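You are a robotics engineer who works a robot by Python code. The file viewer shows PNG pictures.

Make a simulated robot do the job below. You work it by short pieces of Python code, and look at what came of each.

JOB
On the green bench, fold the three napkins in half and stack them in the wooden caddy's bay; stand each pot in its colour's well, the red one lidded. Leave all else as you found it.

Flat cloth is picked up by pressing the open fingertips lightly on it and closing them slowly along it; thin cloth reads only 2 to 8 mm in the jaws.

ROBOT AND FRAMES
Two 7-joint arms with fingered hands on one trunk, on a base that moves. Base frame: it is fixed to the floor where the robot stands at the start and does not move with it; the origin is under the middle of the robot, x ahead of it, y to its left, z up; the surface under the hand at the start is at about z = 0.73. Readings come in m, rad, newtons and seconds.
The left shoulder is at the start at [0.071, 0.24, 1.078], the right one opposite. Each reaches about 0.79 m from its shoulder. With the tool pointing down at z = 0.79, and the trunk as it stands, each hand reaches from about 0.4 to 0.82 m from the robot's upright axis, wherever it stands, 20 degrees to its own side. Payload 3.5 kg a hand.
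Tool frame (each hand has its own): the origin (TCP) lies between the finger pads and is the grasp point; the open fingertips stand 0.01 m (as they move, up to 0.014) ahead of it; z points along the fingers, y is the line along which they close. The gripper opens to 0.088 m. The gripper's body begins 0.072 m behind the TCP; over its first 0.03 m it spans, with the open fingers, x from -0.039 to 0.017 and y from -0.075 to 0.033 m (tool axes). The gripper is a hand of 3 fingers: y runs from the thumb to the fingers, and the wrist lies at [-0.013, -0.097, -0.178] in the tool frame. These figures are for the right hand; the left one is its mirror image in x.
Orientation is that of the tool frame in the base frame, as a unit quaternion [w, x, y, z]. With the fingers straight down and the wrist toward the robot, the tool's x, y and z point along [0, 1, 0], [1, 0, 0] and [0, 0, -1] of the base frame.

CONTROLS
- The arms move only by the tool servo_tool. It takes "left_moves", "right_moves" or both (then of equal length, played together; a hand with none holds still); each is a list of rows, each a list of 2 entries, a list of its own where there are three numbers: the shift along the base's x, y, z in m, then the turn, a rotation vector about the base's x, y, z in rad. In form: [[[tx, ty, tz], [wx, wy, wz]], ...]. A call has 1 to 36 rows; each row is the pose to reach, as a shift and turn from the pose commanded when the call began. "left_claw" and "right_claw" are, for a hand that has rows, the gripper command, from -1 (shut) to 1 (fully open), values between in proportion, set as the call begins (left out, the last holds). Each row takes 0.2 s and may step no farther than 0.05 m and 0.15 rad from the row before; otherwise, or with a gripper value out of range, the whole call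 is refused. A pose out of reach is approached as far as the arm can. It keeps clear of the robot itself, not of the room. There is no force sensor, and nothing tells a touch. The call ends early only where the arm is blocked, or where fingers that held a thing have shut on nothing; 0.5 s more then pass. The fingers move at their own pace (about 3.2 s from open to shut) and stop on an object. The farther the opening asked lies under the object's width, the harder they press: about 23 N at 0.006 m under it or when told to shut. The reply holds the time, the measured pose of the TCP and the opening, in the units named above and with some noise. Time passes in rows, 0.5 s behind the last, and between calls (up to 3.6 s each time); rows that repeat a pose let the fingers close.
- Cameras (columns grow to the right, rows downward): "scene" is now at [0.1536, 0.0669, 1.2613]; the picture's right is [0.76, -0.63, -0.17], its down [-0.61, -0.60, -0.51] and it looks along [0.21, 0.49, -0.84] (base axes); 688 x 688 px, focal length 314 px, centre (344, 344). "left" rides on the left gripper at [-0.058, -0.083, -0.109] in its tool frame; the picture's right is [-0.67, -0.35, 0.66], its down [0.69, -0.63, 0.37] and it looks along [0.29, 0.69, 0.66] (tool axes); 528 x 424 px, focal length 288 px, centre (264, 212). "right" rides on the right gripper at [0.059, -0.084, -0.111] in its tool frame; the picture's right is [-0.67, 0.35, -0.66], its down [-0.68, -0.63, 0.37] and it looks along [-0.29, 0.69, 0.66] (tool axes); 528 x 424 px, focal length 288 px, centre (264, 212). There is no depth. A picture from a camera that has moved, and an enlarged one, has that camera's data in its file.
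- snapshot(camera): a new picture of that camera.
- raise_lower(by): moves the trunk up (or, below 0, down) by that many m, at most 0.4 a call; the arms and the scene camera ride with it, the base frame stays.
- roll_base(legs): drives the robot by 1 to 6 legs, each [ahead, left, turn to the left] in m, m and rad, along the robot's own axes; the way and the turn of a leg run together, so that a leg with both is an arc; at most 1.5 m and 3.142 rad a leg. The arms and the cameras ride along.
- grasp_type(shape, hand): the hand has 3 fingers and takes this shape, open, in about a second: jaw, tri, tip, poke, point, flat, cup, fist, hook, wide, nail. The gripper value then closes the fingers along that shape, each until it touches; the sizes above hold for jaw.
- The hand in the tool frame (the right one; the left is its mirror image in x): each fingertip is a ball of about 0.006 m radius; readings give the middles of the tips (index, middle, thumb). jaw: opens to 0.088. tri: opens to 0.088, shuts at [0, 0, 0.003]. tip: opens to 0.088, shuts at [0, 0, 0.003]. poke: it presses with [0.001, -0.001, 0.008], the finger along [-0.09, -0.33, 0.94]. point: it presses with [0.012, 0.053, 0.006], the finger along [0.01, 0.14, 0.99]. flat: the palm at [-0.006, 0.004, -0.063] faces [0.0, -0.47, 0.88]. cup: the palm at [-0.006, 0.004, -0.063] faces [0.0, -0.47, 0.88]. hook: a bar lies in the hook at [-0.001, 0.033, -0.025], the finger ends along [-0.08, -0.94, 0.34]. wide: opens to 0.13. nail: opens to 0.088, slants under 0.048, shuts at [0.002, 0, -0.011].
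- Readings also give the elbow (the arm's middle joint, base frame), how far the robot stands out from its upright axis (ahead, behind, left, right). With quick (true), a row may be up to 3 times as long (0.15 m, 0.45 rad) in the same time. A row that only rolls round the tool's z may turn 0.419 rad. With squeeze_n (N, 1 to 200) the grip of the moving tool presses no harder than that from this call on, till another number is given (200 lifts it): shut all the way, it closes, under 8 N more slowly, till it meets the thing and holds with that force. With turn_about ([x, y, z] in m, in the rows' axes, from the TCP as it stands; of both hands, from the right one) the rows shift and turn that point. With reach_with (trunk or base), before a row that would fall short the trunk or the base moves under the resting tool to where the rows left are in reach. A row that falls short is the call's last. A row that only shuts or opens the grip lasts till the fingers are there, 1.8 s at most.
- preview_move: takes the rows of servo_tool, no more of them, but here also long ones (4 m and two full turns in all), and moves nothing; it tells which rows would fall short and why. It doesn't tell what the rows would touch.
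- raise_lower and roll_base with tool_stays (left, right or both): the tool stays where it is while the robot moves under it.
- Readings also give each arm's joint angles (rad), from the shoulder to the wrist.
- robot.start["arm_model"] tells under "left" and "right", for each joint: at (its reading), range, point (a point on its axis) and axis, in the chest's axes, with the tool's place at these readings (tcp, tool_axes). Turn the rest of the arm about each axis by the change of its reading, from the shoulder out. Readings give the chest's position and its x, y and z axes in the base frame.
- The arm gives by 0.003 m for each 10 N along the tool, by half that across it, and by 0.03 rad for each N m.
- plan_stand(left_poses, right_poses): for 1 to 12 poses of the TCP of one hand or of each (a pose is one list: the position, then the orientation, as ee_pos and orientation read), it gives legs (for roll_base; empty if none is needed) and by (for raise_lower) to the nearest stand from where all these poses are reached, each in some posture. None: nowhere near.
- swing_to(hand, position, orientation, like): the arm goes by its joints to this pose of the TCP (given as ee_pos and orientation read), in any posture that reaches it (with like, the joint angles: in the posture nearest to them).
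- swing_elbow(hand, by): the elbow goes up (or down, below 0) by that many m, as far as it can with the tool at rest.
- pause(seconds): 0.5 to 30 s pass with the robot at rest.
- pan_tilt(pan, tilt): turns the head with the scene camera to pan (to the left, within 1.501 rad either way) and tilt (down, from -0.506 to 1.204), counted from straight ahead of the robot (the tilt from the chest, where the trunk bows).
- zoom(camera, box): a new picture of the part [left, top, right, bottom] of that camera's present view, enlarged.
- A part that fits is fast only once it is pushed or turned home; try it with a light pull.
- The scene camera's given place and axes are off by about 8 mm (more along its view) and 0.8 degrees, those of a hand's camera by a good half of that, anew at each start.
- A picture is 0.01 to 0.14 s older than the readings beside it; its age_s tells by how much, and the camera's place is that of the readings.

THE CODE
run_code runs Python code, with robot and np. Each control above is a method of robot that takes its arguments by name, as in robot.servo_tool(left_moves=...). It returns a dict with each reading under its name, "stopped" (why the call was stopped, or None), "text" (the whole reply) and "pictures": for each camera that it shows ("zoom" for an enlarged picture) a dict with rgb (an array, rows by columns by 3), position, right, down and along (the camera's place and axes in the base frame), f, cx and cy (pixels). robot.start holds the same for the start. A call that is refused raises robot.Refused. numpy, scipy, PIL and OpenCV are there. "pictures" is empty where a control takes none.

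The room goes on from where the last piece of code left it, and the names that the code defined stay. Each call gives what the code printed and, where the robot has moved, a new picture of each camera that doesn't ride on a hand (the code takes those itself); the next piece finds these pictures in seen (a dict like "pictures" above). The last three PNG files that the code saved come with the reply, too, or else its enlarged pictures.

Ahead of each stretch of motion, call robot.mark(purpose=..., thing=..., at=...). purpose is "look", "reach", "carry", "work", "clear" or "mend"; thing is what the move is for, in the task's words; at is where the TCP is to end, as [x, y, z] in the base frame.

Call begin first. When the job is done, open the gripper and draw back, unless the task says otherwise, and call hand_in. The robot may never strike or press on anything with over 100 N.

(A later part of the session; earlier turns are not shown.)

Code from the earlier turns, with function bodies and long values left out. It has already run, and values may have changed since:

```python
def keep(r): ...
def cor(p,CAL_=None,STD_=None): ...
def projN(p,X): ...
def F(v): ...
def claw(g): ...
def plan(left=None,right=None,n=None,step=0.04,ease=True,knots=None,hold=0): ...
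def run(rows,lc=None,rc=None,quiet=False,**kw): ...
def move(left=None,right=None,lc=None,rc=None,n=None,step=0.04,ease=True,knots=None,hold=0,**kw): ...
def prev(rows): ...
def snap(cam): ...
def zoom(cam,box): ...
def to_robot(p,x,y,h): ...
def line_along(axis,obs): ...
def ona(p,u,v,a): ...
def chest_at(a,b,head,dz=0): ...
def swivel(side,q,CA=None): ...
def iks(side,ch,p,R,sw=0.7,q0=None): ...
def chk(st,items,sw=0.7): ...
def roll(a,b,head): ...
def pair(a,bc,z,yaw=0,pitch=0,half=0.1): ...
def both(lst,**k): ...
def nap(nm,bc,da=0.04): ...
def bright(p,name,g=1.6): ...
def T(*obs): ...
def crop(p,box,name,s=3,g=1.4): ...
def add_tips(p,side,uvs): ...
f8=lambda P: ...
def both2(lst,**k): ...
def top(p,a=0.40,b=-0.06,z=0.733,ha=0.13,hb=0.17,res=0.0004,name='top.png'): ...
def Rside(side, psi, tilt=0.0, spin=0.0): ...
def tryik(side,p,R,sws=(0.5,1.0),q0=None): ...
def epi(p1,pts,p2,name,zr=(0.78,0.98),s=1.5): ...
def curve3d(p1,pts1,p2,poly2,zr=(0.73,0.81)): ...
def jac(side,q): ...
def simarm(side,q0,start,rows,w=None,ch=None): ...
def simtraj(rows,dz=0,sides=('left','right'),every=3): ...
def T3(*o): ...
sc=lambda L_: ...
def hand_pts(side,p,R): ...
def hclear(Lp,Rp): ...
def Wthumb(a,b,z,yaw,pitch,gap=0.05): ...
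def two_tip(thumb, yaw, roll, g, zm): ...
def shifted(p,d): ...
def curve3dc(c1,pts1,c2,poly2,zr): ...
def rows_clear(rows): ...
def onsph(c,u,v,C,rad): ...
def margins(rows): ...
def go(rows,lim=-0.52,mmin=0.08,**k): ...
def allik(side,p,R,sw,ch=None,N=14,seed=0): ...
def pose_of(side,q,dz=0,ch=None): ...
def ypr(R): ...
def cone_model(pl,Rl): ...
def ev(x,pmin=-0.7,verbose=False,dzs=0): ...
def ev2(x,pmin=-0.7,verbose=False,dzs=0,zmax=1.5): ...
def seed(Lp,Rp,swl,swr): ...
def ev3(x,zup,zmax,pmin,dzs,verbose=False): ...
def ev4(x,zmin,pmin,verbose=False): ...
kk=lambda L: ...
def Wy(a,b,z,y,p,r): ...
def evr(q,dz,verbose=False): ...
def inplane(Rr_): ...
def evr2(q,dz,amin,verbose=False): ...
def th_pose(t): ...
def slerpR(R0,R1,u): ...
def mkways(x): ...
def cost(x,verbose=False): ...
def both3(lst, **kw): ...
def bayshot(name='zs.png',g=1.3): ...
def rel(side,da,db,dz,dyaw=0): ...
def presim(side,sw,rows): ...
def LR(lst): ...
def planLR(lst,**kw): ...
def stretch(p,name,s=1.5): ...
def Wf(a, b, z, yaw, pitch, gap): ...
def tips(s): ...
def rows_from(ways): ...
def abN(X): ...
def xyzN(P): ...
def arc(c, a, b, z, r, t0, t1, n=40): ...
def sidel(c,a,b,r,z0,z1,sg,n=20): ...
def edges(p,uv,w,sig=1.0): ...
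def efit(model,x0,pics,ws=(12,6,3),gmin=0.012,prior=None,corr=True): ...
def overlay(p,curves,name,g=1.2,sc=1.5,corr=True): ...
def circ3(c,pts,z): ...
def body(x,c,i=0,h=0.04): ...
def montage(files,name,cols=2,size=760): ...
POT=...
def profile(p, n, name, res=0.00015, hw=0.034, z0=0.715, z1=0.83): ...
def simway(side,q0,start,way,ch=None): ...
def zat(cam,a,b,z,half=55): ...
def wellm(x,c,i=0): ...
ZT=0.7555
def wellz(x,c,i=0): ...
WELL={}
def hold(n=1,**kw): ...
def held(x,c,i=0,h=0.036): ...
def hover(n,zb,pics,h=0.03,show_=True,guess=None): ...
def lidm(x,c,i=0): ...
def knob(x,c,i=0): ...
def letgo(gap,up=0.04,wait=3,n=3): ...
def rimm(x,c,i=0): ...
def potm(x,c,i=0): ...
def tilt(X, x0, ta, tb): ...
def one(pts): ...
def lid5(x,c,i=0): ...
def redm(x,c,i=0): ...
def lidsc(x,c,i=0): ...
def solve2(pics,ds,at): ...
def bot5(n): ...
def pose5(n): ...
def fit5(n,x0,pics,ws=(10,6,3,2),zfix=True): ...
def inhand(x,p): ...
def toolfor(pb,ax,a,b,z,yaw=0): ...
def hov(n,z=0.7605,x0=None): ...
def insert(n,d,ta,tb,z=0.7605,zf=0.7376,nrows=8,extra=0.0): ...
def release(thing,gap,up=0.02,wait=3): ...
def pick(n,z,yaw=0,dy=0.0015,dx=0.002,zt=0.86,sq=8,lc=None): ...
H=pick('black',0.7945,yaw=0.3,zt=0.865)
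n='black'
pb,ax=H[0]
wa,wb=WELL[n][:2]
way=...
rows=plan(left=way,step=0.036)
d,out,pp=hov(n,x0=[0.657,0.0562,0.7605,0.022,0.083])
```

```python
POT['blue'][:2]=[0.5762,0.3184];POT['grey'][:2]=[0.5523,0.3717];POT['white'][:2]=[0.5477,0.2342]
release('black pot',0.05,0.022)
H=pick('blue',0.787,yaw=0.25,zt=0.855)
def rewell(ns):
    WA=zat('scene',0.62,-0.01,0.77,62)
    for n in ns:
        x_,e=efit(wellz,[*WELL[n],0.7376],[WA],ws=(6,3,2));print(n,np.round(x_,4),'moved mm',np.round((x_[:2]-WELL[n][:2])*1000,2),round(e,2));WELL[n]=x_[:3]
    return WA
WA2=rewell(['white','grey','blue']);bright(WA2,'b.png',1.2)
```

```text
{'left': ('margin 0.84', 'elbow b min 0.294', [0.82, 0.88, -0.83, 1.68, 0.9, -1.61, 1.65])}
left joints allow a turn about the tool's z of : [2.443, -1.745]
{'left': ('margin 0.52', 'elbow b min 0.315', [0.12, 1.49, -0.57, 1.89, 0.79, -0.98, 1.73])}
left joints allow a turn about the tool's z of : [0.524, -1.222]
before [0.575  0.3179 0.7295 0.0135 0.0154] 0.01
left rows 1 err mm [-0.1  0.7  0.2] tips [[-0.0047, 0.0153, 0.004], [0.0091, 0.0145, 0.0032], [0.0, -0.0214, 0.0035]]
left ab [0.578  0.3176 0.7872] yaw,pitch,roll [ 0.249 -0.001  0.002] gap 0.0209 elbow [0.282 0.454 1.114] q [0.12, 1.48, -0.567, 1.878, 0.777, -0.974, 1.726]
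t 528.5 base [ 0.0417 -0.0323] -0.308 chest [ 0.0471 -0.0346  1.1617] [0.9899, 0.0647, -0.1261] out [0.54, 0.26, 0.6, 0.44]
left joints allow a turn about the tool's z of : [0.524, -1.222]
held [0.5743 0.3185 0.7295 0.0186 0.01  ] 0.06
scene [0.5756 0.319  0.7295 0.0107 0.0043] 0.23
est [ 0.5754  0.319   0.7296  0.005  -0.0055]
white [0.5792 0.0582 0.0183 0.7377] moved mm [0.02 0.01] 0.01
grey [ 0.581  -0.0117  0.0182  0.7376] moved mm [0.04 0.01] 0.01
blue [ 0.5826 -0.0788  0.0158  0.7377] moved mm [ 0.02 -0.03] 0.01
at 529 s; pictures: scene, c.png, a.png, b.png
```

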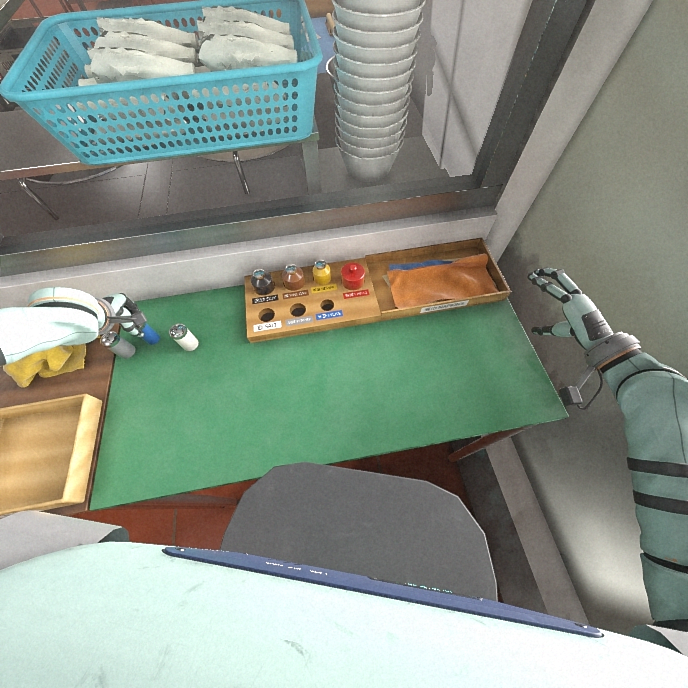

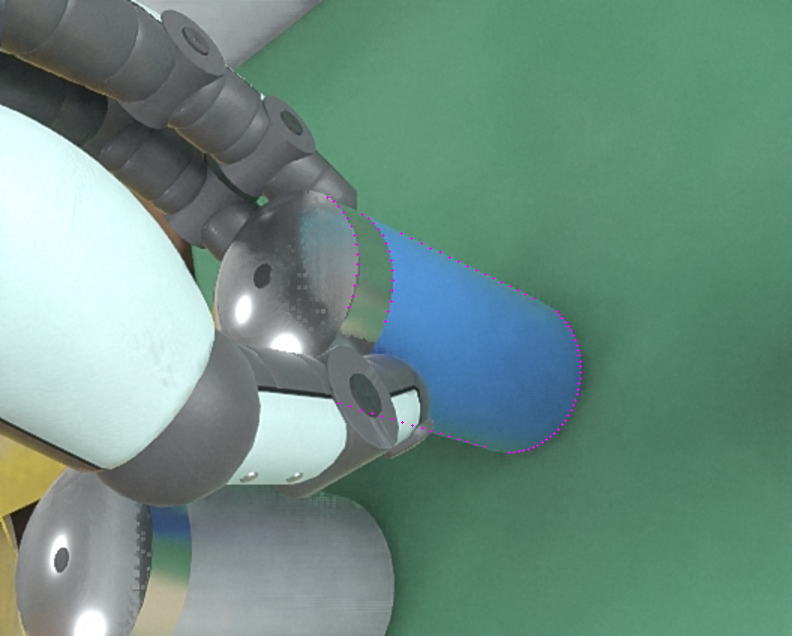

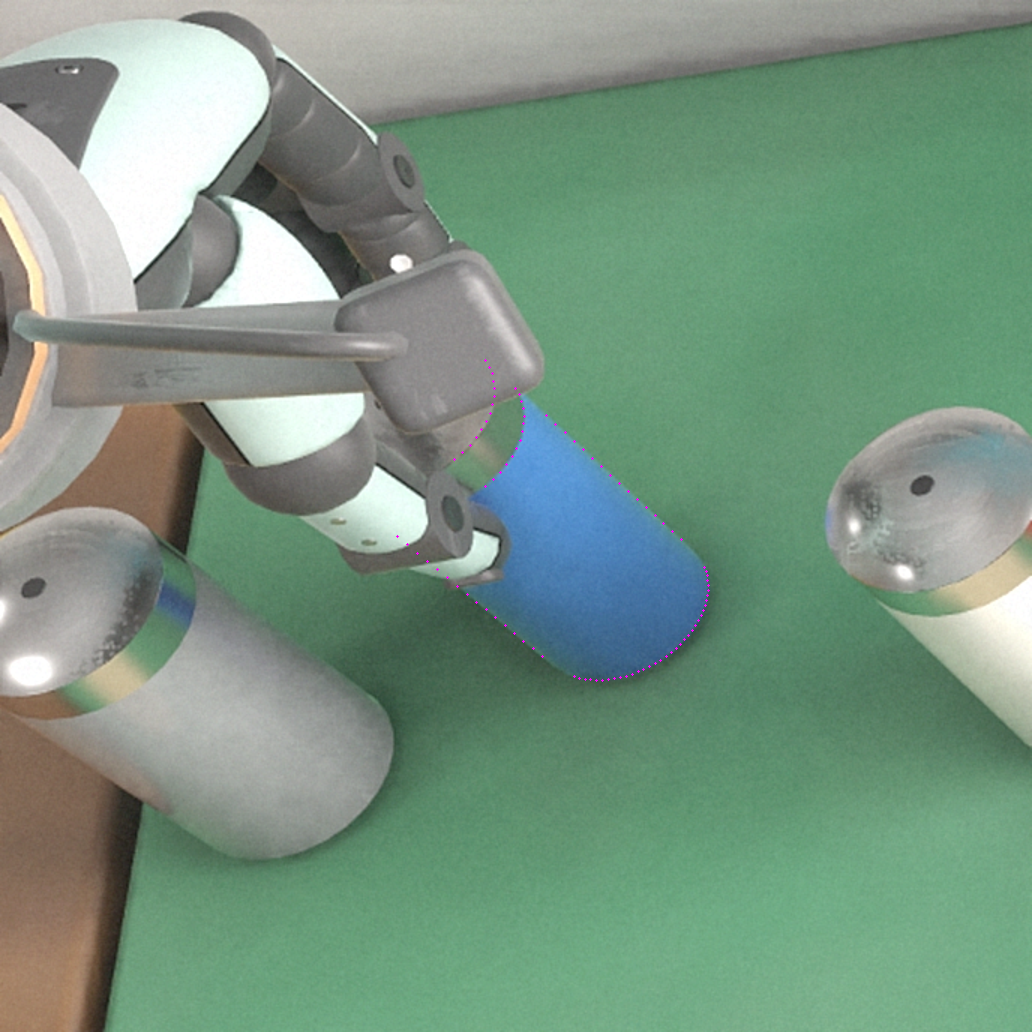

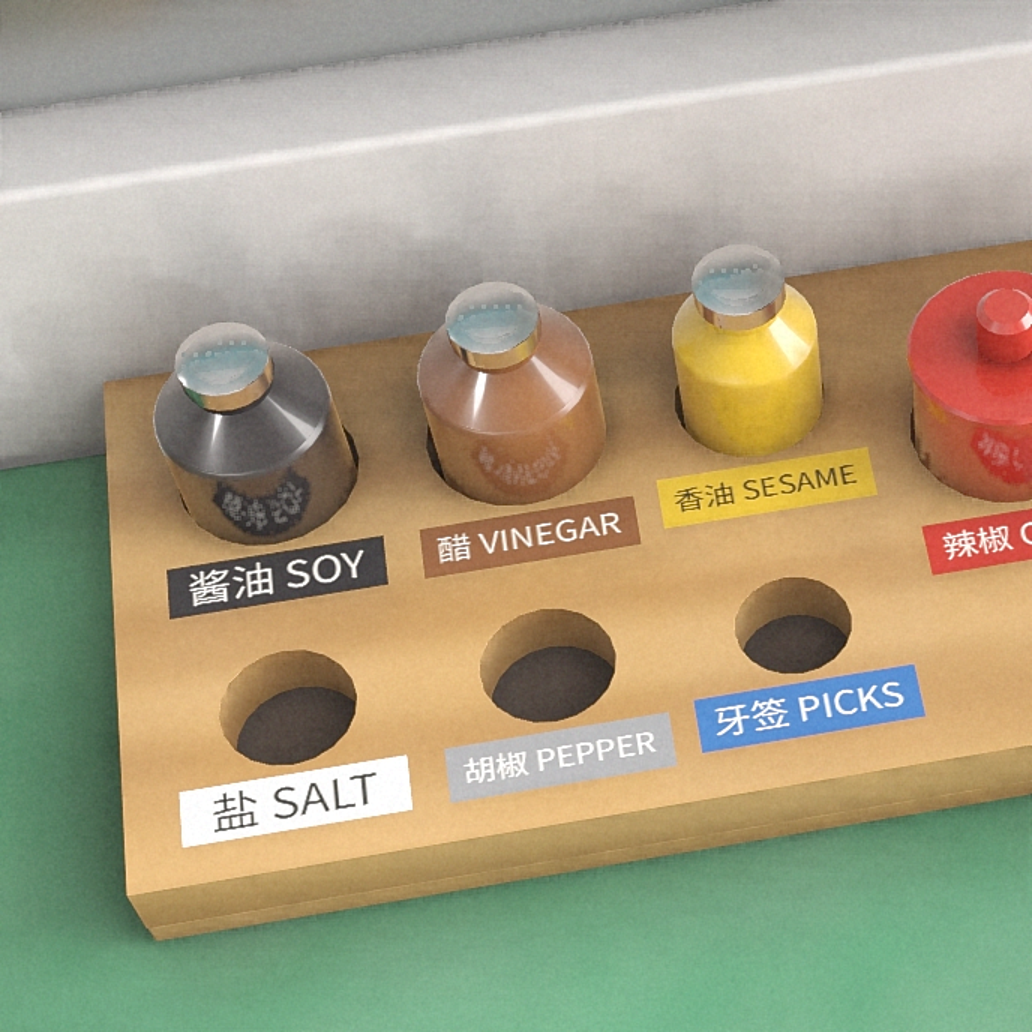

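```python
n='blue';pb,ax=H[0];wa,wb=WELL[n][:2]
robot.mark(purpose='carry',thing='blue pot',at=F(toolfor(pb,ax,wa,wb,0.7376)[0]))
way=[rel('left',0.003,-0.002,0.025),toolfor(pb,ax,0.596,0.265,0.793,0.2),toolfor(pb,ax,0.594,0.14,0.80,0.1),toolfor(pb,ax,wa+0.001,-0.01,0.79,0.02),toolfor(pb,ax,wa,wb+0.011,0.777),toolfor(pb,ax,wa,wb+0.002,0.7605)]
rows=plan(left=way,step=0.04);r=go(rows)
d,out,pp=hov(n)
```

```text
{'left': ('margin 0.46', 'elbow b min 0.214', [0.89, 0.59, -0.94, 1.71, 0.92, -1.87, 1.98])}
left rows 15 err mm [-0.4  0.5  0.4] tips [[-0.0047, 0.0153, 0.004], [0.0091, 0.0145, 0.0032], [0.0003, -0.0206, 0.0018]]
left ab [ 0.5842 -0.0779  0.8185] yaw,pitch,roll [ 0.     0.002 -0.011] gap 0.0209 elbow [0.415 0.216 0.988] q [0.888, 0.595, -0.929, 1.726, 0.915, -1.868, 1.986]
t 532.5 base [ 0.0417 -0.0323] -0.308 chest [ 0.0479 -0.0363  1.1608] [0.9897, 0.0648, -0.128] out [0.58, 0.26, 0.42, 0.44]
left joints allow a turn about the tool's z of : [2.967, -1.396]
left pot [ 0.5814 -0.0762  0.7605  0.0792 -0.035 ] 0.26 well [ 0.5819 -0.0784] 0.07 well-pot mm [ 0.5  -2.17]
scene pot [ 0.5835 -0.0774  0.7605 -0.0544 -0.006 ] 0.23 well [ 0.5825 -0.0787] 0.02 well-pot mm [-1.  -1.3]
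joint [ 0.15 -1.63  0.66]
at 533 s; pictures: scene, c.png, a.png
```

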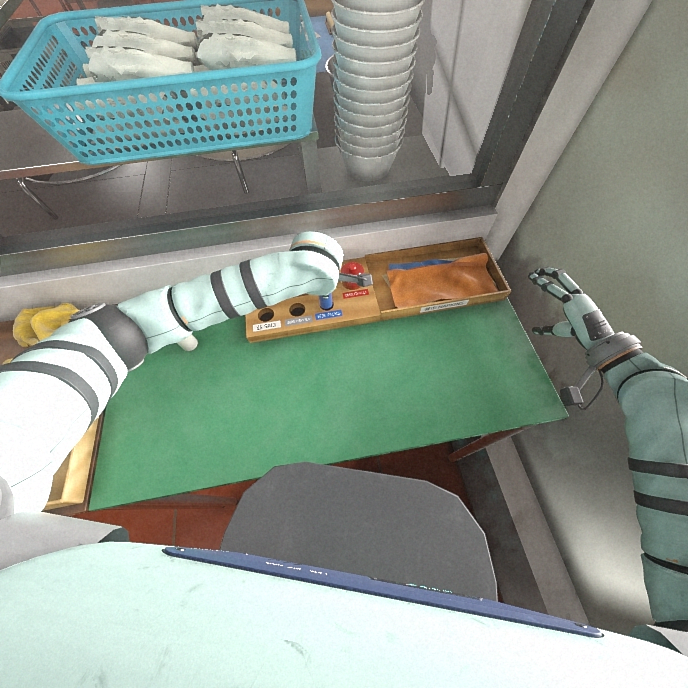

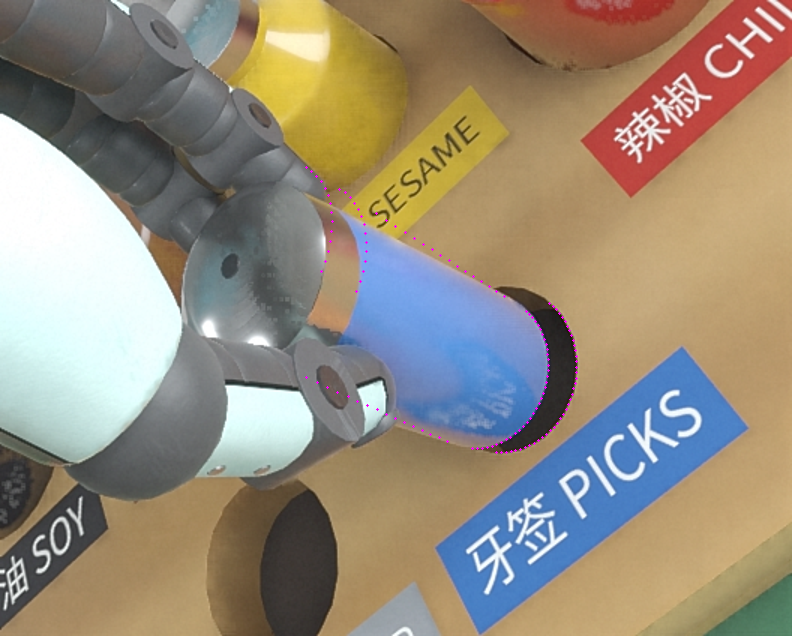

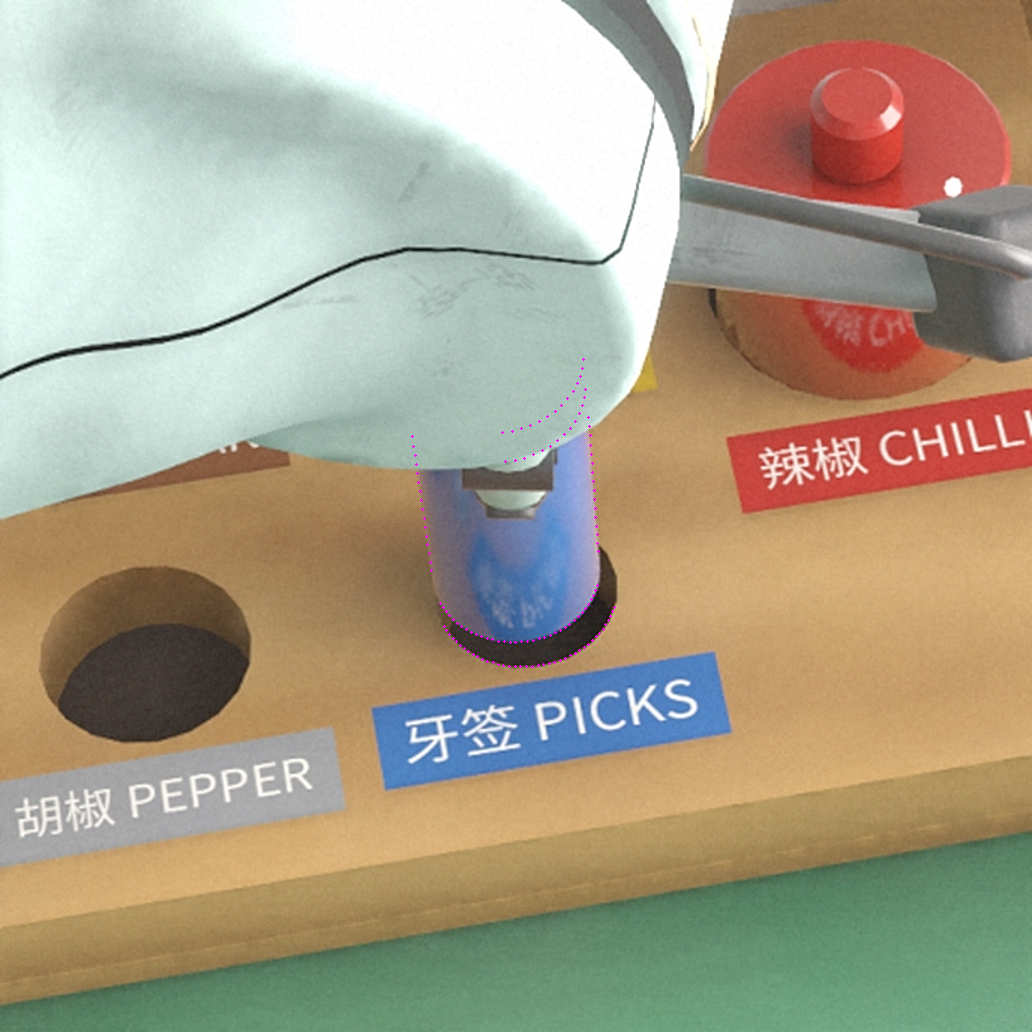

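```python
def hov(n,z=0.7605,x0=None,ws=(3,2,1.5),pt=0.03):
    wa,wb,wr=WELL[n];Lh=zat('left',wa,wb,z+0.03,110);Ph=zat('scene',wa,wb,z+0.015,40);out=[]
    def wm(x,c,i=0): return [arc(c,x[0],x[1],ZT,wr,-70,70,40)]
    def bm(x,c,i=0): return [arc(c,x[0],x[1],z+0.0003,POT[n][2],-75,75,40)]
    for p,nm in((Lh,'c.png'),(Ph,'a.png')):
        xb,e=efit(bm,[wa,wb] if x0 is None else x0[:2],[p],ws=(7,4,3,2))
        hand=p is Lh
        t0=([0.014,0.012] if hand else [out[0][0][3]-0.014,out[0][0][4]-0.01]) if x0 is None else x0[3:]
        best=None
        for dt in ([(0,0),(0.03,0),(-0.03,0),(0,0.03),(0,0.06),(0,-0.03),(0.03,0.04),(-0.03,0.04)] if hand else [(0,0)]):
            xp,e=efit(pose5(n),[*xb,z,t0[0]+dt[0],t0[1]+dt[1]],[p],ws=ws,prior=[.02,.02,1e-5,pt,pt] if hand else [.02,.02,1e-5,0.002,pt])
            sc=sum(np.minimum(edges(p,projN(cor(p),X),0.5)[2],0.04).sum() for X in pose5(n)(xp,cor(p)))
            if best is None or sc>best[0]: best=(sc,xp,e)
        _,xp,e=best
        xw,e2=efit(wm,[wa,wb],[p],ws=(4,3,2))
        print(p['cam'],'pot',np.round(xp,4),round(e,2),'well',np.round(xw,4),round(e2,2),'well-pot mm',np.round((xw-xp[:2])*1000,2));out.append((xp,xw))
        overlay(p,pose5(n)(xp,cor(p))+wm(xw,cor(p)),nm)
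    d=solve2([Lh,Ph],[o[1]-o[0][:2] for o in out],[wa,wb,z]);print('joint',np.round(d*1000,2));return d,out,(Lh,Ph)
d,out,pp=hov(n)
```

```text
left pot [ 0.5817 -0.0765  0.7605  0.0246  0.0111] 0.18 well [ 0.5819 -0.0784] 0.07 well-pot mm [ 0.18 -1.93]
scene pot [ 0.583  -0.0774  0.7605  0.0106 -0.0069] 0.01 well [ 0.5825 -0.0787] 0.02 well-pot mm [-0.47 -1.3 ]
joint [ 0.09 -1.55  0.39]
at 533 s; pictures: c.png, a.png
```

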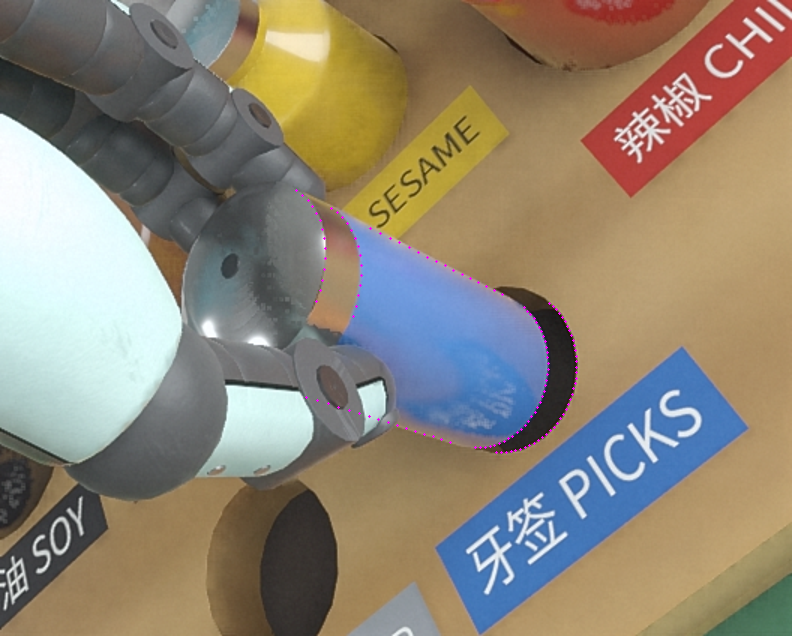

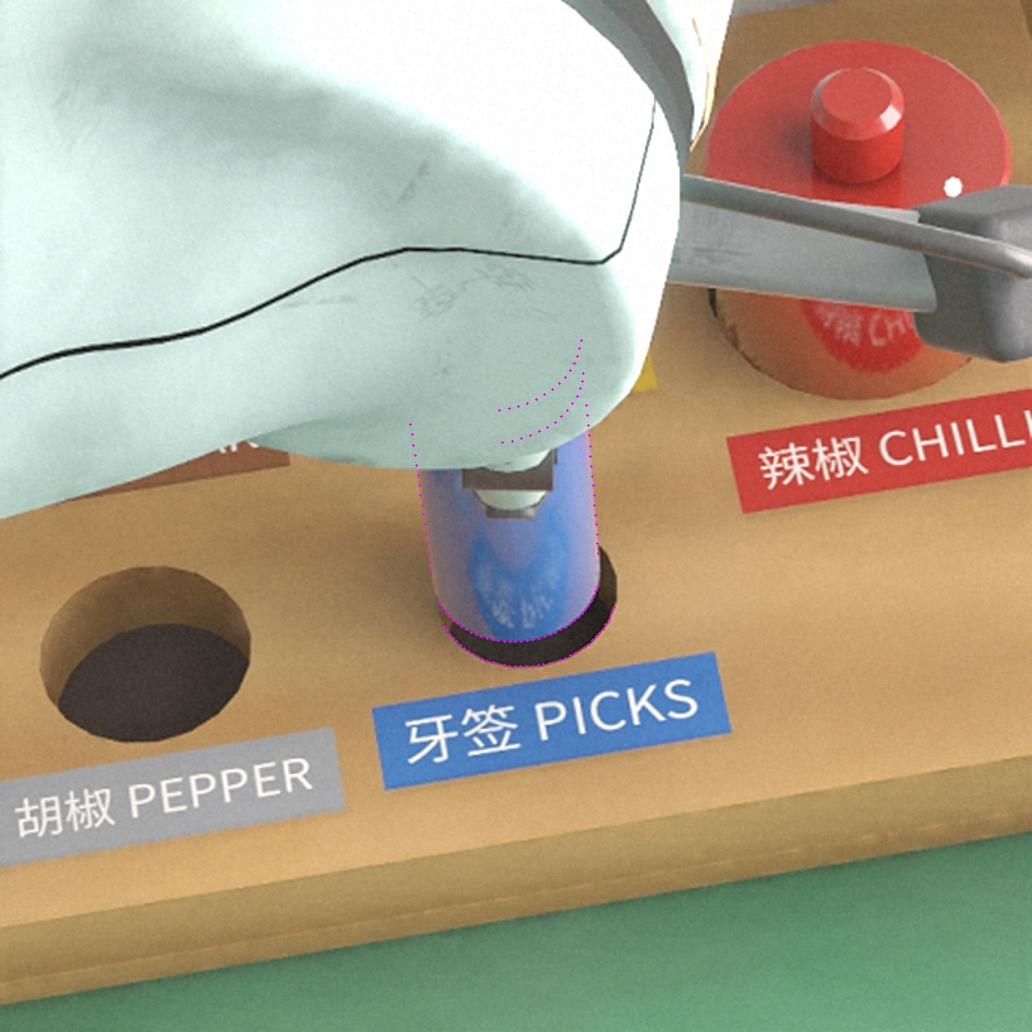

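```python
r,Li,Pi=insert('blue',d,0.008,-0.003,nrows=7,extra=-0.0004)
```

```text
{'left': ('margin 0.79', 'elbow b min 0.212', [0.87, 0.58, -0.97, 1.68, 0.85, -1.8, 1.97])}
left rows 7 err mm [-0.1  0.6 -0.3] tips [[-0.0047, 0.0153, 0.004], [0.0091, 0.0145, 0.0032], [0.0003, -0.0206, 0.0018]]
left ab [ 0.5841 -0.0792  0.7949] yaw,pitch,roll [ 0.    0.01 -0.01] gap 0.0209 elbow [0.411 0.214 0.983] q [0.876, 0.585, -0.979, 1.676, 0.843, -1.782, 1.981]
t 534.4 base [ 0.0417 -0.0323] -0.308 chest [ 0.0477 -0.0362  1.1613] [0.9897, 0.0649, -0.1273] out [0.58, 0.26, 0.42, 0.44]
left joints allow a turn about the tool's z of : [2.793, -1.396]
at 534 s; pictures: scene, c.png, a.png
```

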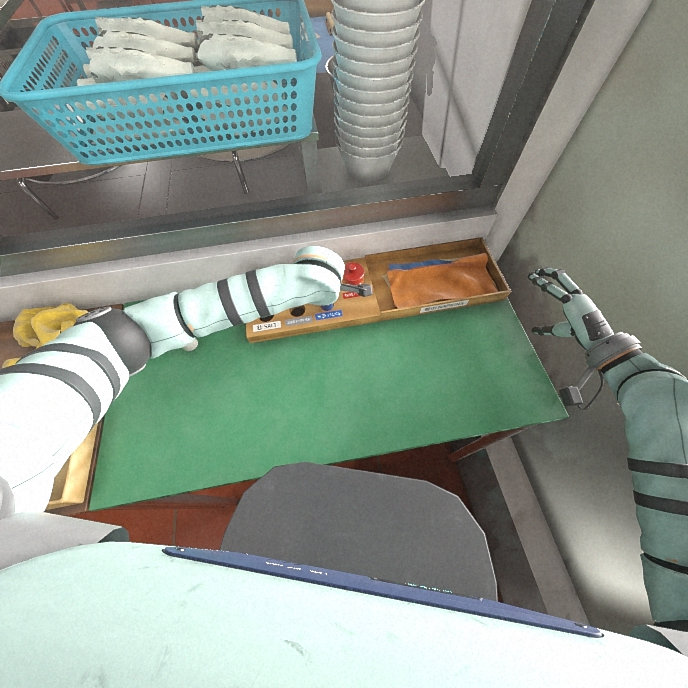

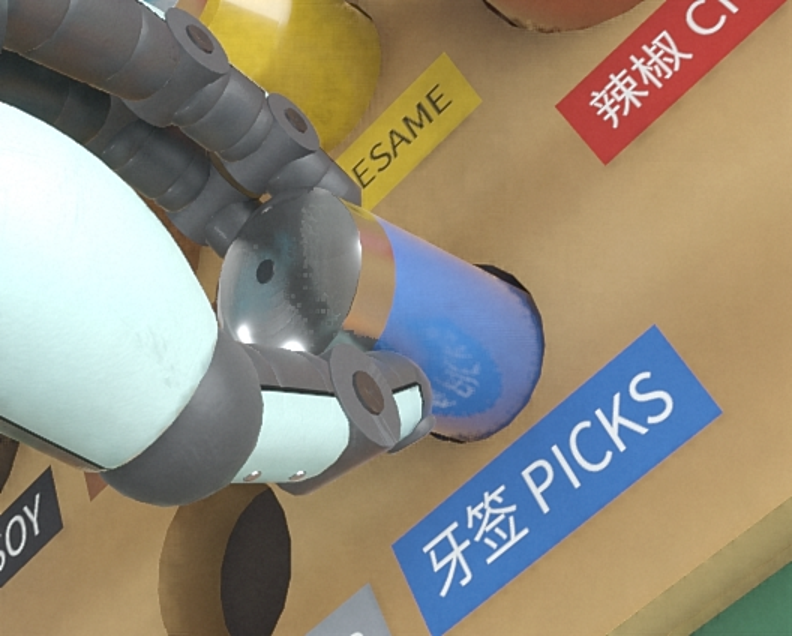

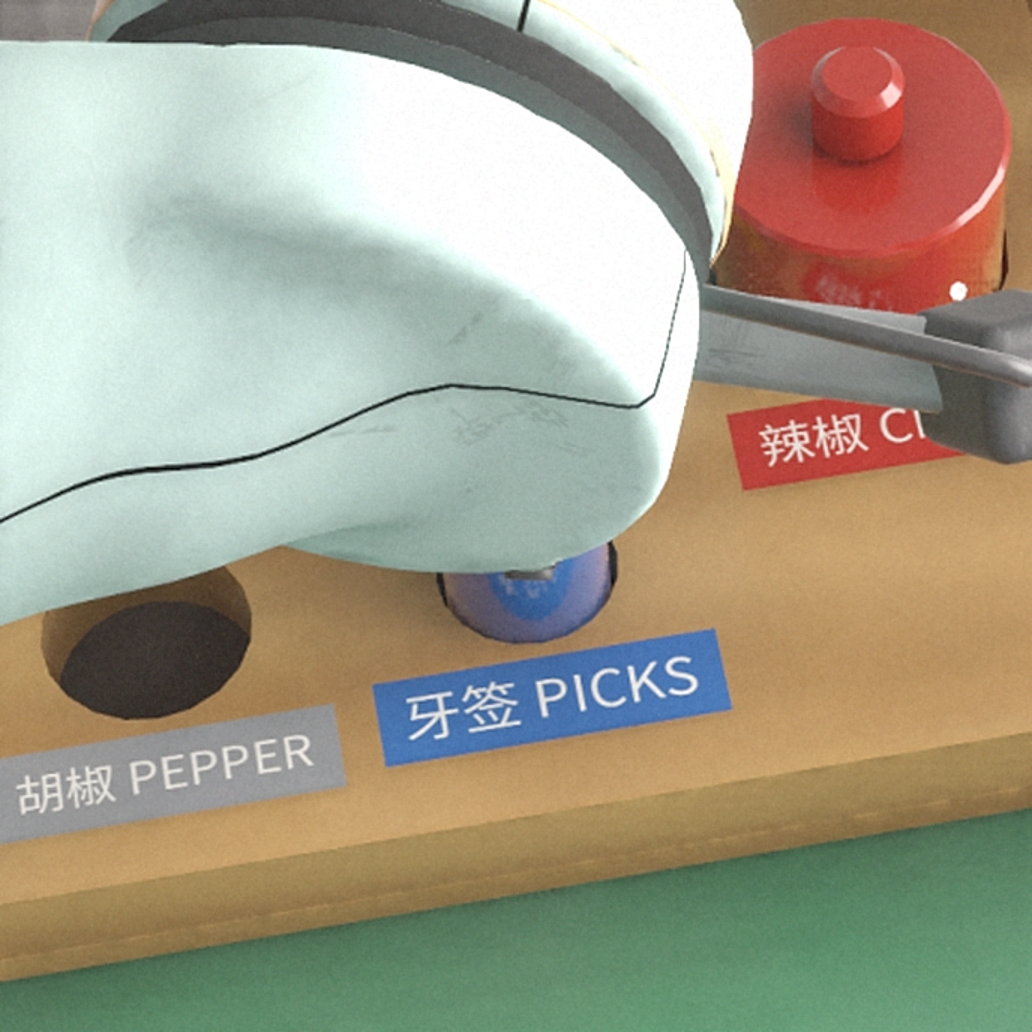

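```python
release('blue pot',0.054,0.028)
H=pick('grey',0.783,yaw=0.35,zt=0.858)
```

```text
{'left': ('margin 0.78', 'elbow b min 0.213', [0.9, 0.6, -0.94, 1.73, 0.92, -1.88, 2.0])}
left joints allow a turn about the tool's z of : [3.142, -1.222]
{'left': ('margin 0.35', 'elbow b min 0.224', [-0.06, 1.57, -0.5, 1.86, 0.72, -0.86, 1.83])}
left joints allow a turn about the tool's z of : [0.524, -1.222]
before [0.5512 0.3708 0.7295 0.0124 0.0156] 0.04
left rows 1 err mm [ 0.2  0.5 -0.1] tips [[-0.0046, 0.0167, 0.0039], [0.0101, 0.0169, 0.0028], [0.0004, -0.0239, 0.0034]]
left ab [0.5546 0.3708 0.7829] yaw,pitch,roll [ 0.349  0.001 -0.002] gap 0.0249 elbow [0.264 0.465 1.141] q [-0.059, 1.576, -0.501, 1.866, 0.71, -0.859, 1.841]
t 543.1 base [ 0.0417 -0.0323] -0.308 chest [ 0.0473 -0.0346  1.1608] [0.9898, 0.0647, -0.127] out [0.54, 0.26, 0.6, 0.44]
left joints allow a turn about the tool's z of : [0.524, -1.222]
held [0.55   0.3711 0.7295 0.0253 0.0119] 0.05
scene [0.5512 0.372  0.7295 0.0164 0.0058] 0.16
est [ 0.551   0.3719  0.7297  0.0129 -0.0037]
at 543 s; pictures: scene, b.png, c.png, a.png
```

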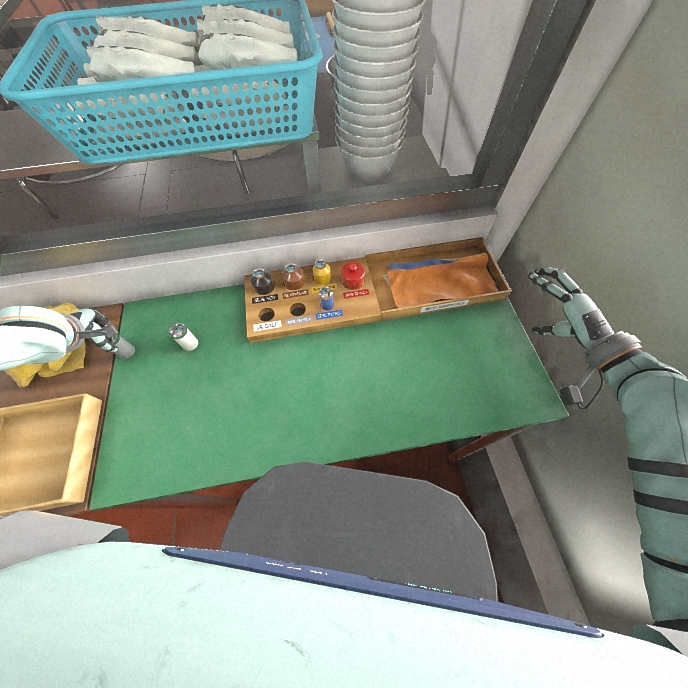

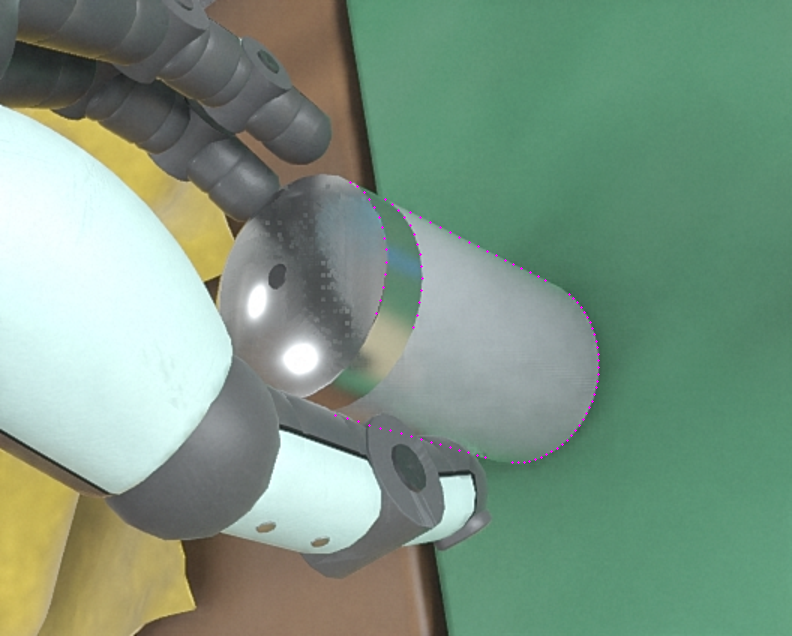

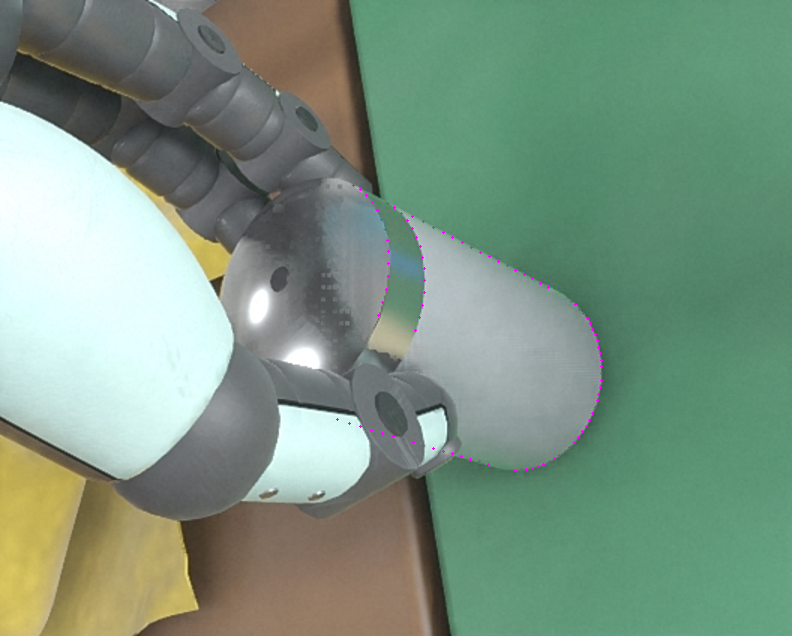

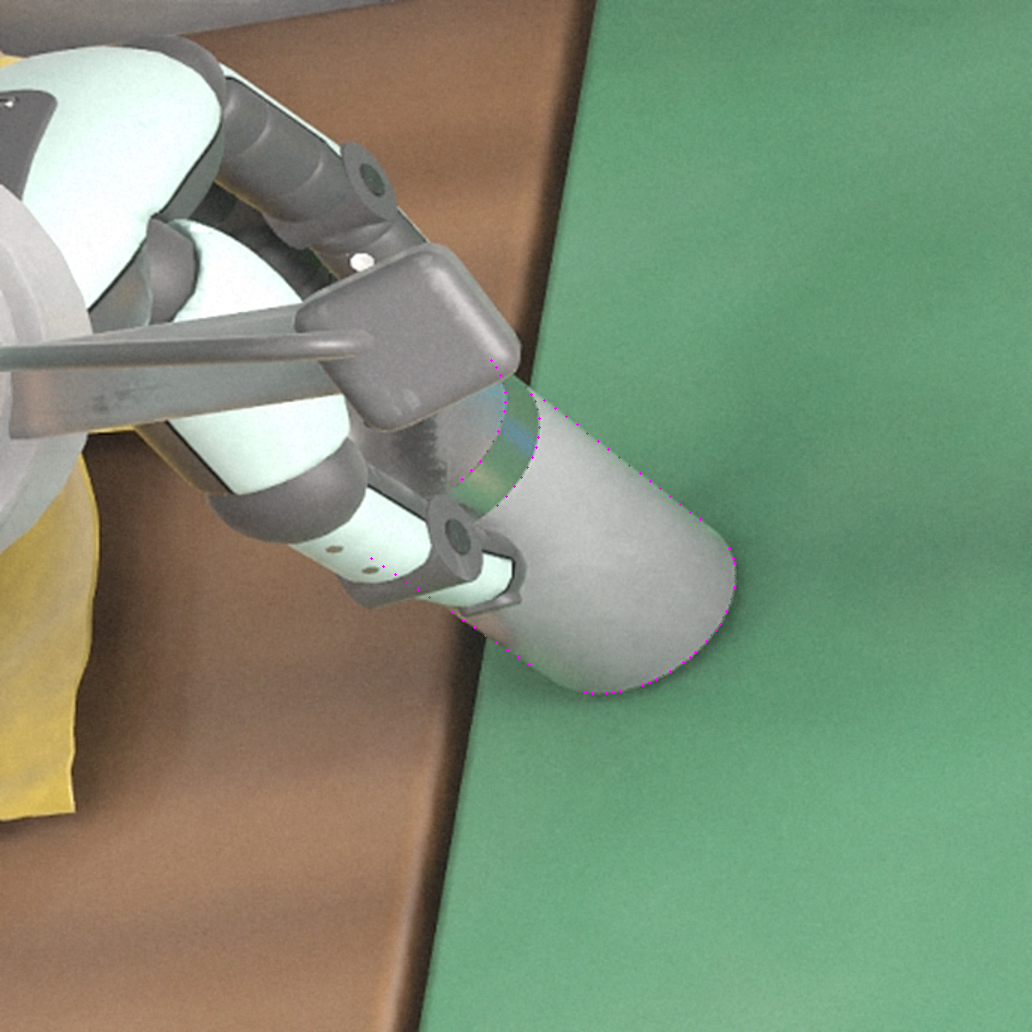

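```python
n='grey';pb,ax=H[0];wa,wb=WELL[n][:2]
robot.mark(purpose='carry',thing='grey pot',at=F(toolfor(pb,ax,wa,wb,0.7376)[0]))
way=[rel('left',0.003,-0.002,0.025),toolfor(pb,ax,0.582,0.305,0.797,0.27),toolfor(pb,ax,0.598,0.225,0.808,0.18),toolfor(pb,ax,0.587,0.08,0.795,0.05),toolfor(pb,ax,wa,wb+0.011,0.778),toolfor(pb,ax,wa,wb+0.0005,0.7605)]
rows=plan(left=way,step=0.04);r=go(rows)
d,out,pp=hov(n)
```

```text
{'left': ('margin 0.46', 'elbow b min 0.275', [0.76, 0.76, -0.86, 1.86, 0.89, -1.79, 1.91])}
left rows 14 err mm [-0.6  0.1  0.1] tips [[-0.0046, 0.0167, 0.0039], [0.0099, 0.0159, 0.0031], [0.0006, -0.0247, 0.0037]]
left ab [ 0.5828 -0.0129  0.8138] yaw,pitch,roll [-0.003  0.014 -0.01 ] gap 0.0253 elbow [0.396 0.277 0.988] q [0.756, 0.759, -0.864, 1.873, 0.88, -1.794, 1.915]
t 546.4 base [ 0.0417 -0.0323] -0.308 chest [ 0.0479 -0.0359  1.1612] [0.9897, 0.0648, -0.1275] out [0.56, 0.26, 0.48, 0.44]
left joints allow a turn about the tool's z of : [5.236, -0.873]
left pot [ 0.5801 -0.0117  0.7605  0.0028  0.0244] 0.25 well [ 0.5802 -0.0114] 0.04 well-pot mm [0.06 0.39]
scene pot [ 0.5813 -0.0124  0.7605 -0.0095  0.016 ] 0.03 well [ 0.5808 -0.0118] 0.2 well-pot mm [-0.51  0.68]
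joint [-0.1   0.58  0.2 ]
at 546 s; pictures: scene, c.png, a.png
```

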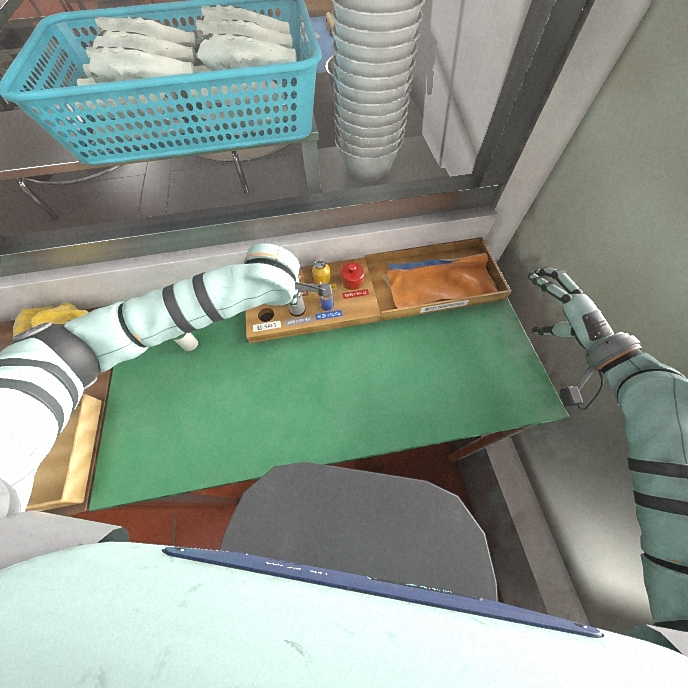

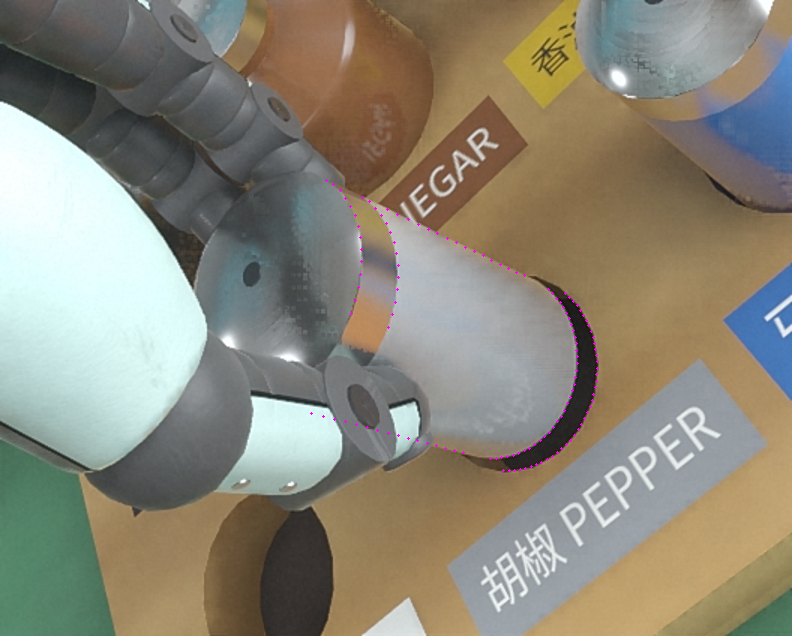

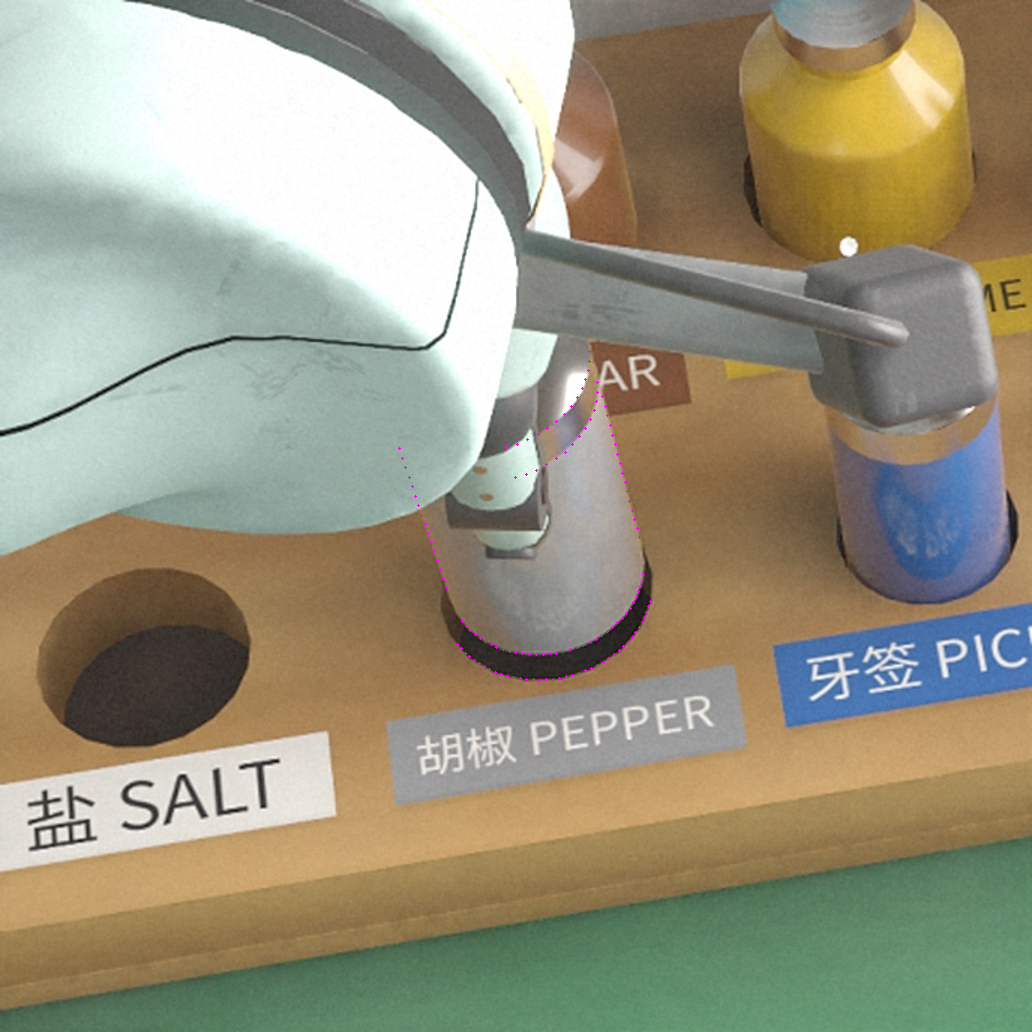

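```python
r,Li,Pi=insert('grey',d,-0.01,0.014,nrows=6,extra=-0.0003)
```

```text
{'left': ('margin 0.65', 'elbow b min 0.270', [0.75, 0.74, -0.89, 1.81, 0.84, -1.74, 1.9])}
left rows 6 err mm [-0.5 -0.4  0.3] tips [[-0.0046, 0.0167, 0.0039], [0.0099, 0.0159, 0.0031], [0.0006, -0.0247, 0.0037]]
left ab [ 0.5833 -0.0135  0.7912] yaw,pitch,roll [-0.005  0.006  0.002] gap 0.0251 elbow [0.392 0.272 0.98 ] q [0.742, 0.735, -0.892, 1.815, 0.826, -1.737, 1.892]
t 547.9 base [ 0.0417 -0.0323] -0.308 chest [ 0.0478 -0.0359  1.1612] [0.9897, 0.0648, -0.1274] out [0.56, 0.26, 0.47, 0.44]
left joints allow a turn about the tool's z of : [5.236, -1.571]
at 548 s; pictures: scene, c.png, a.png
```

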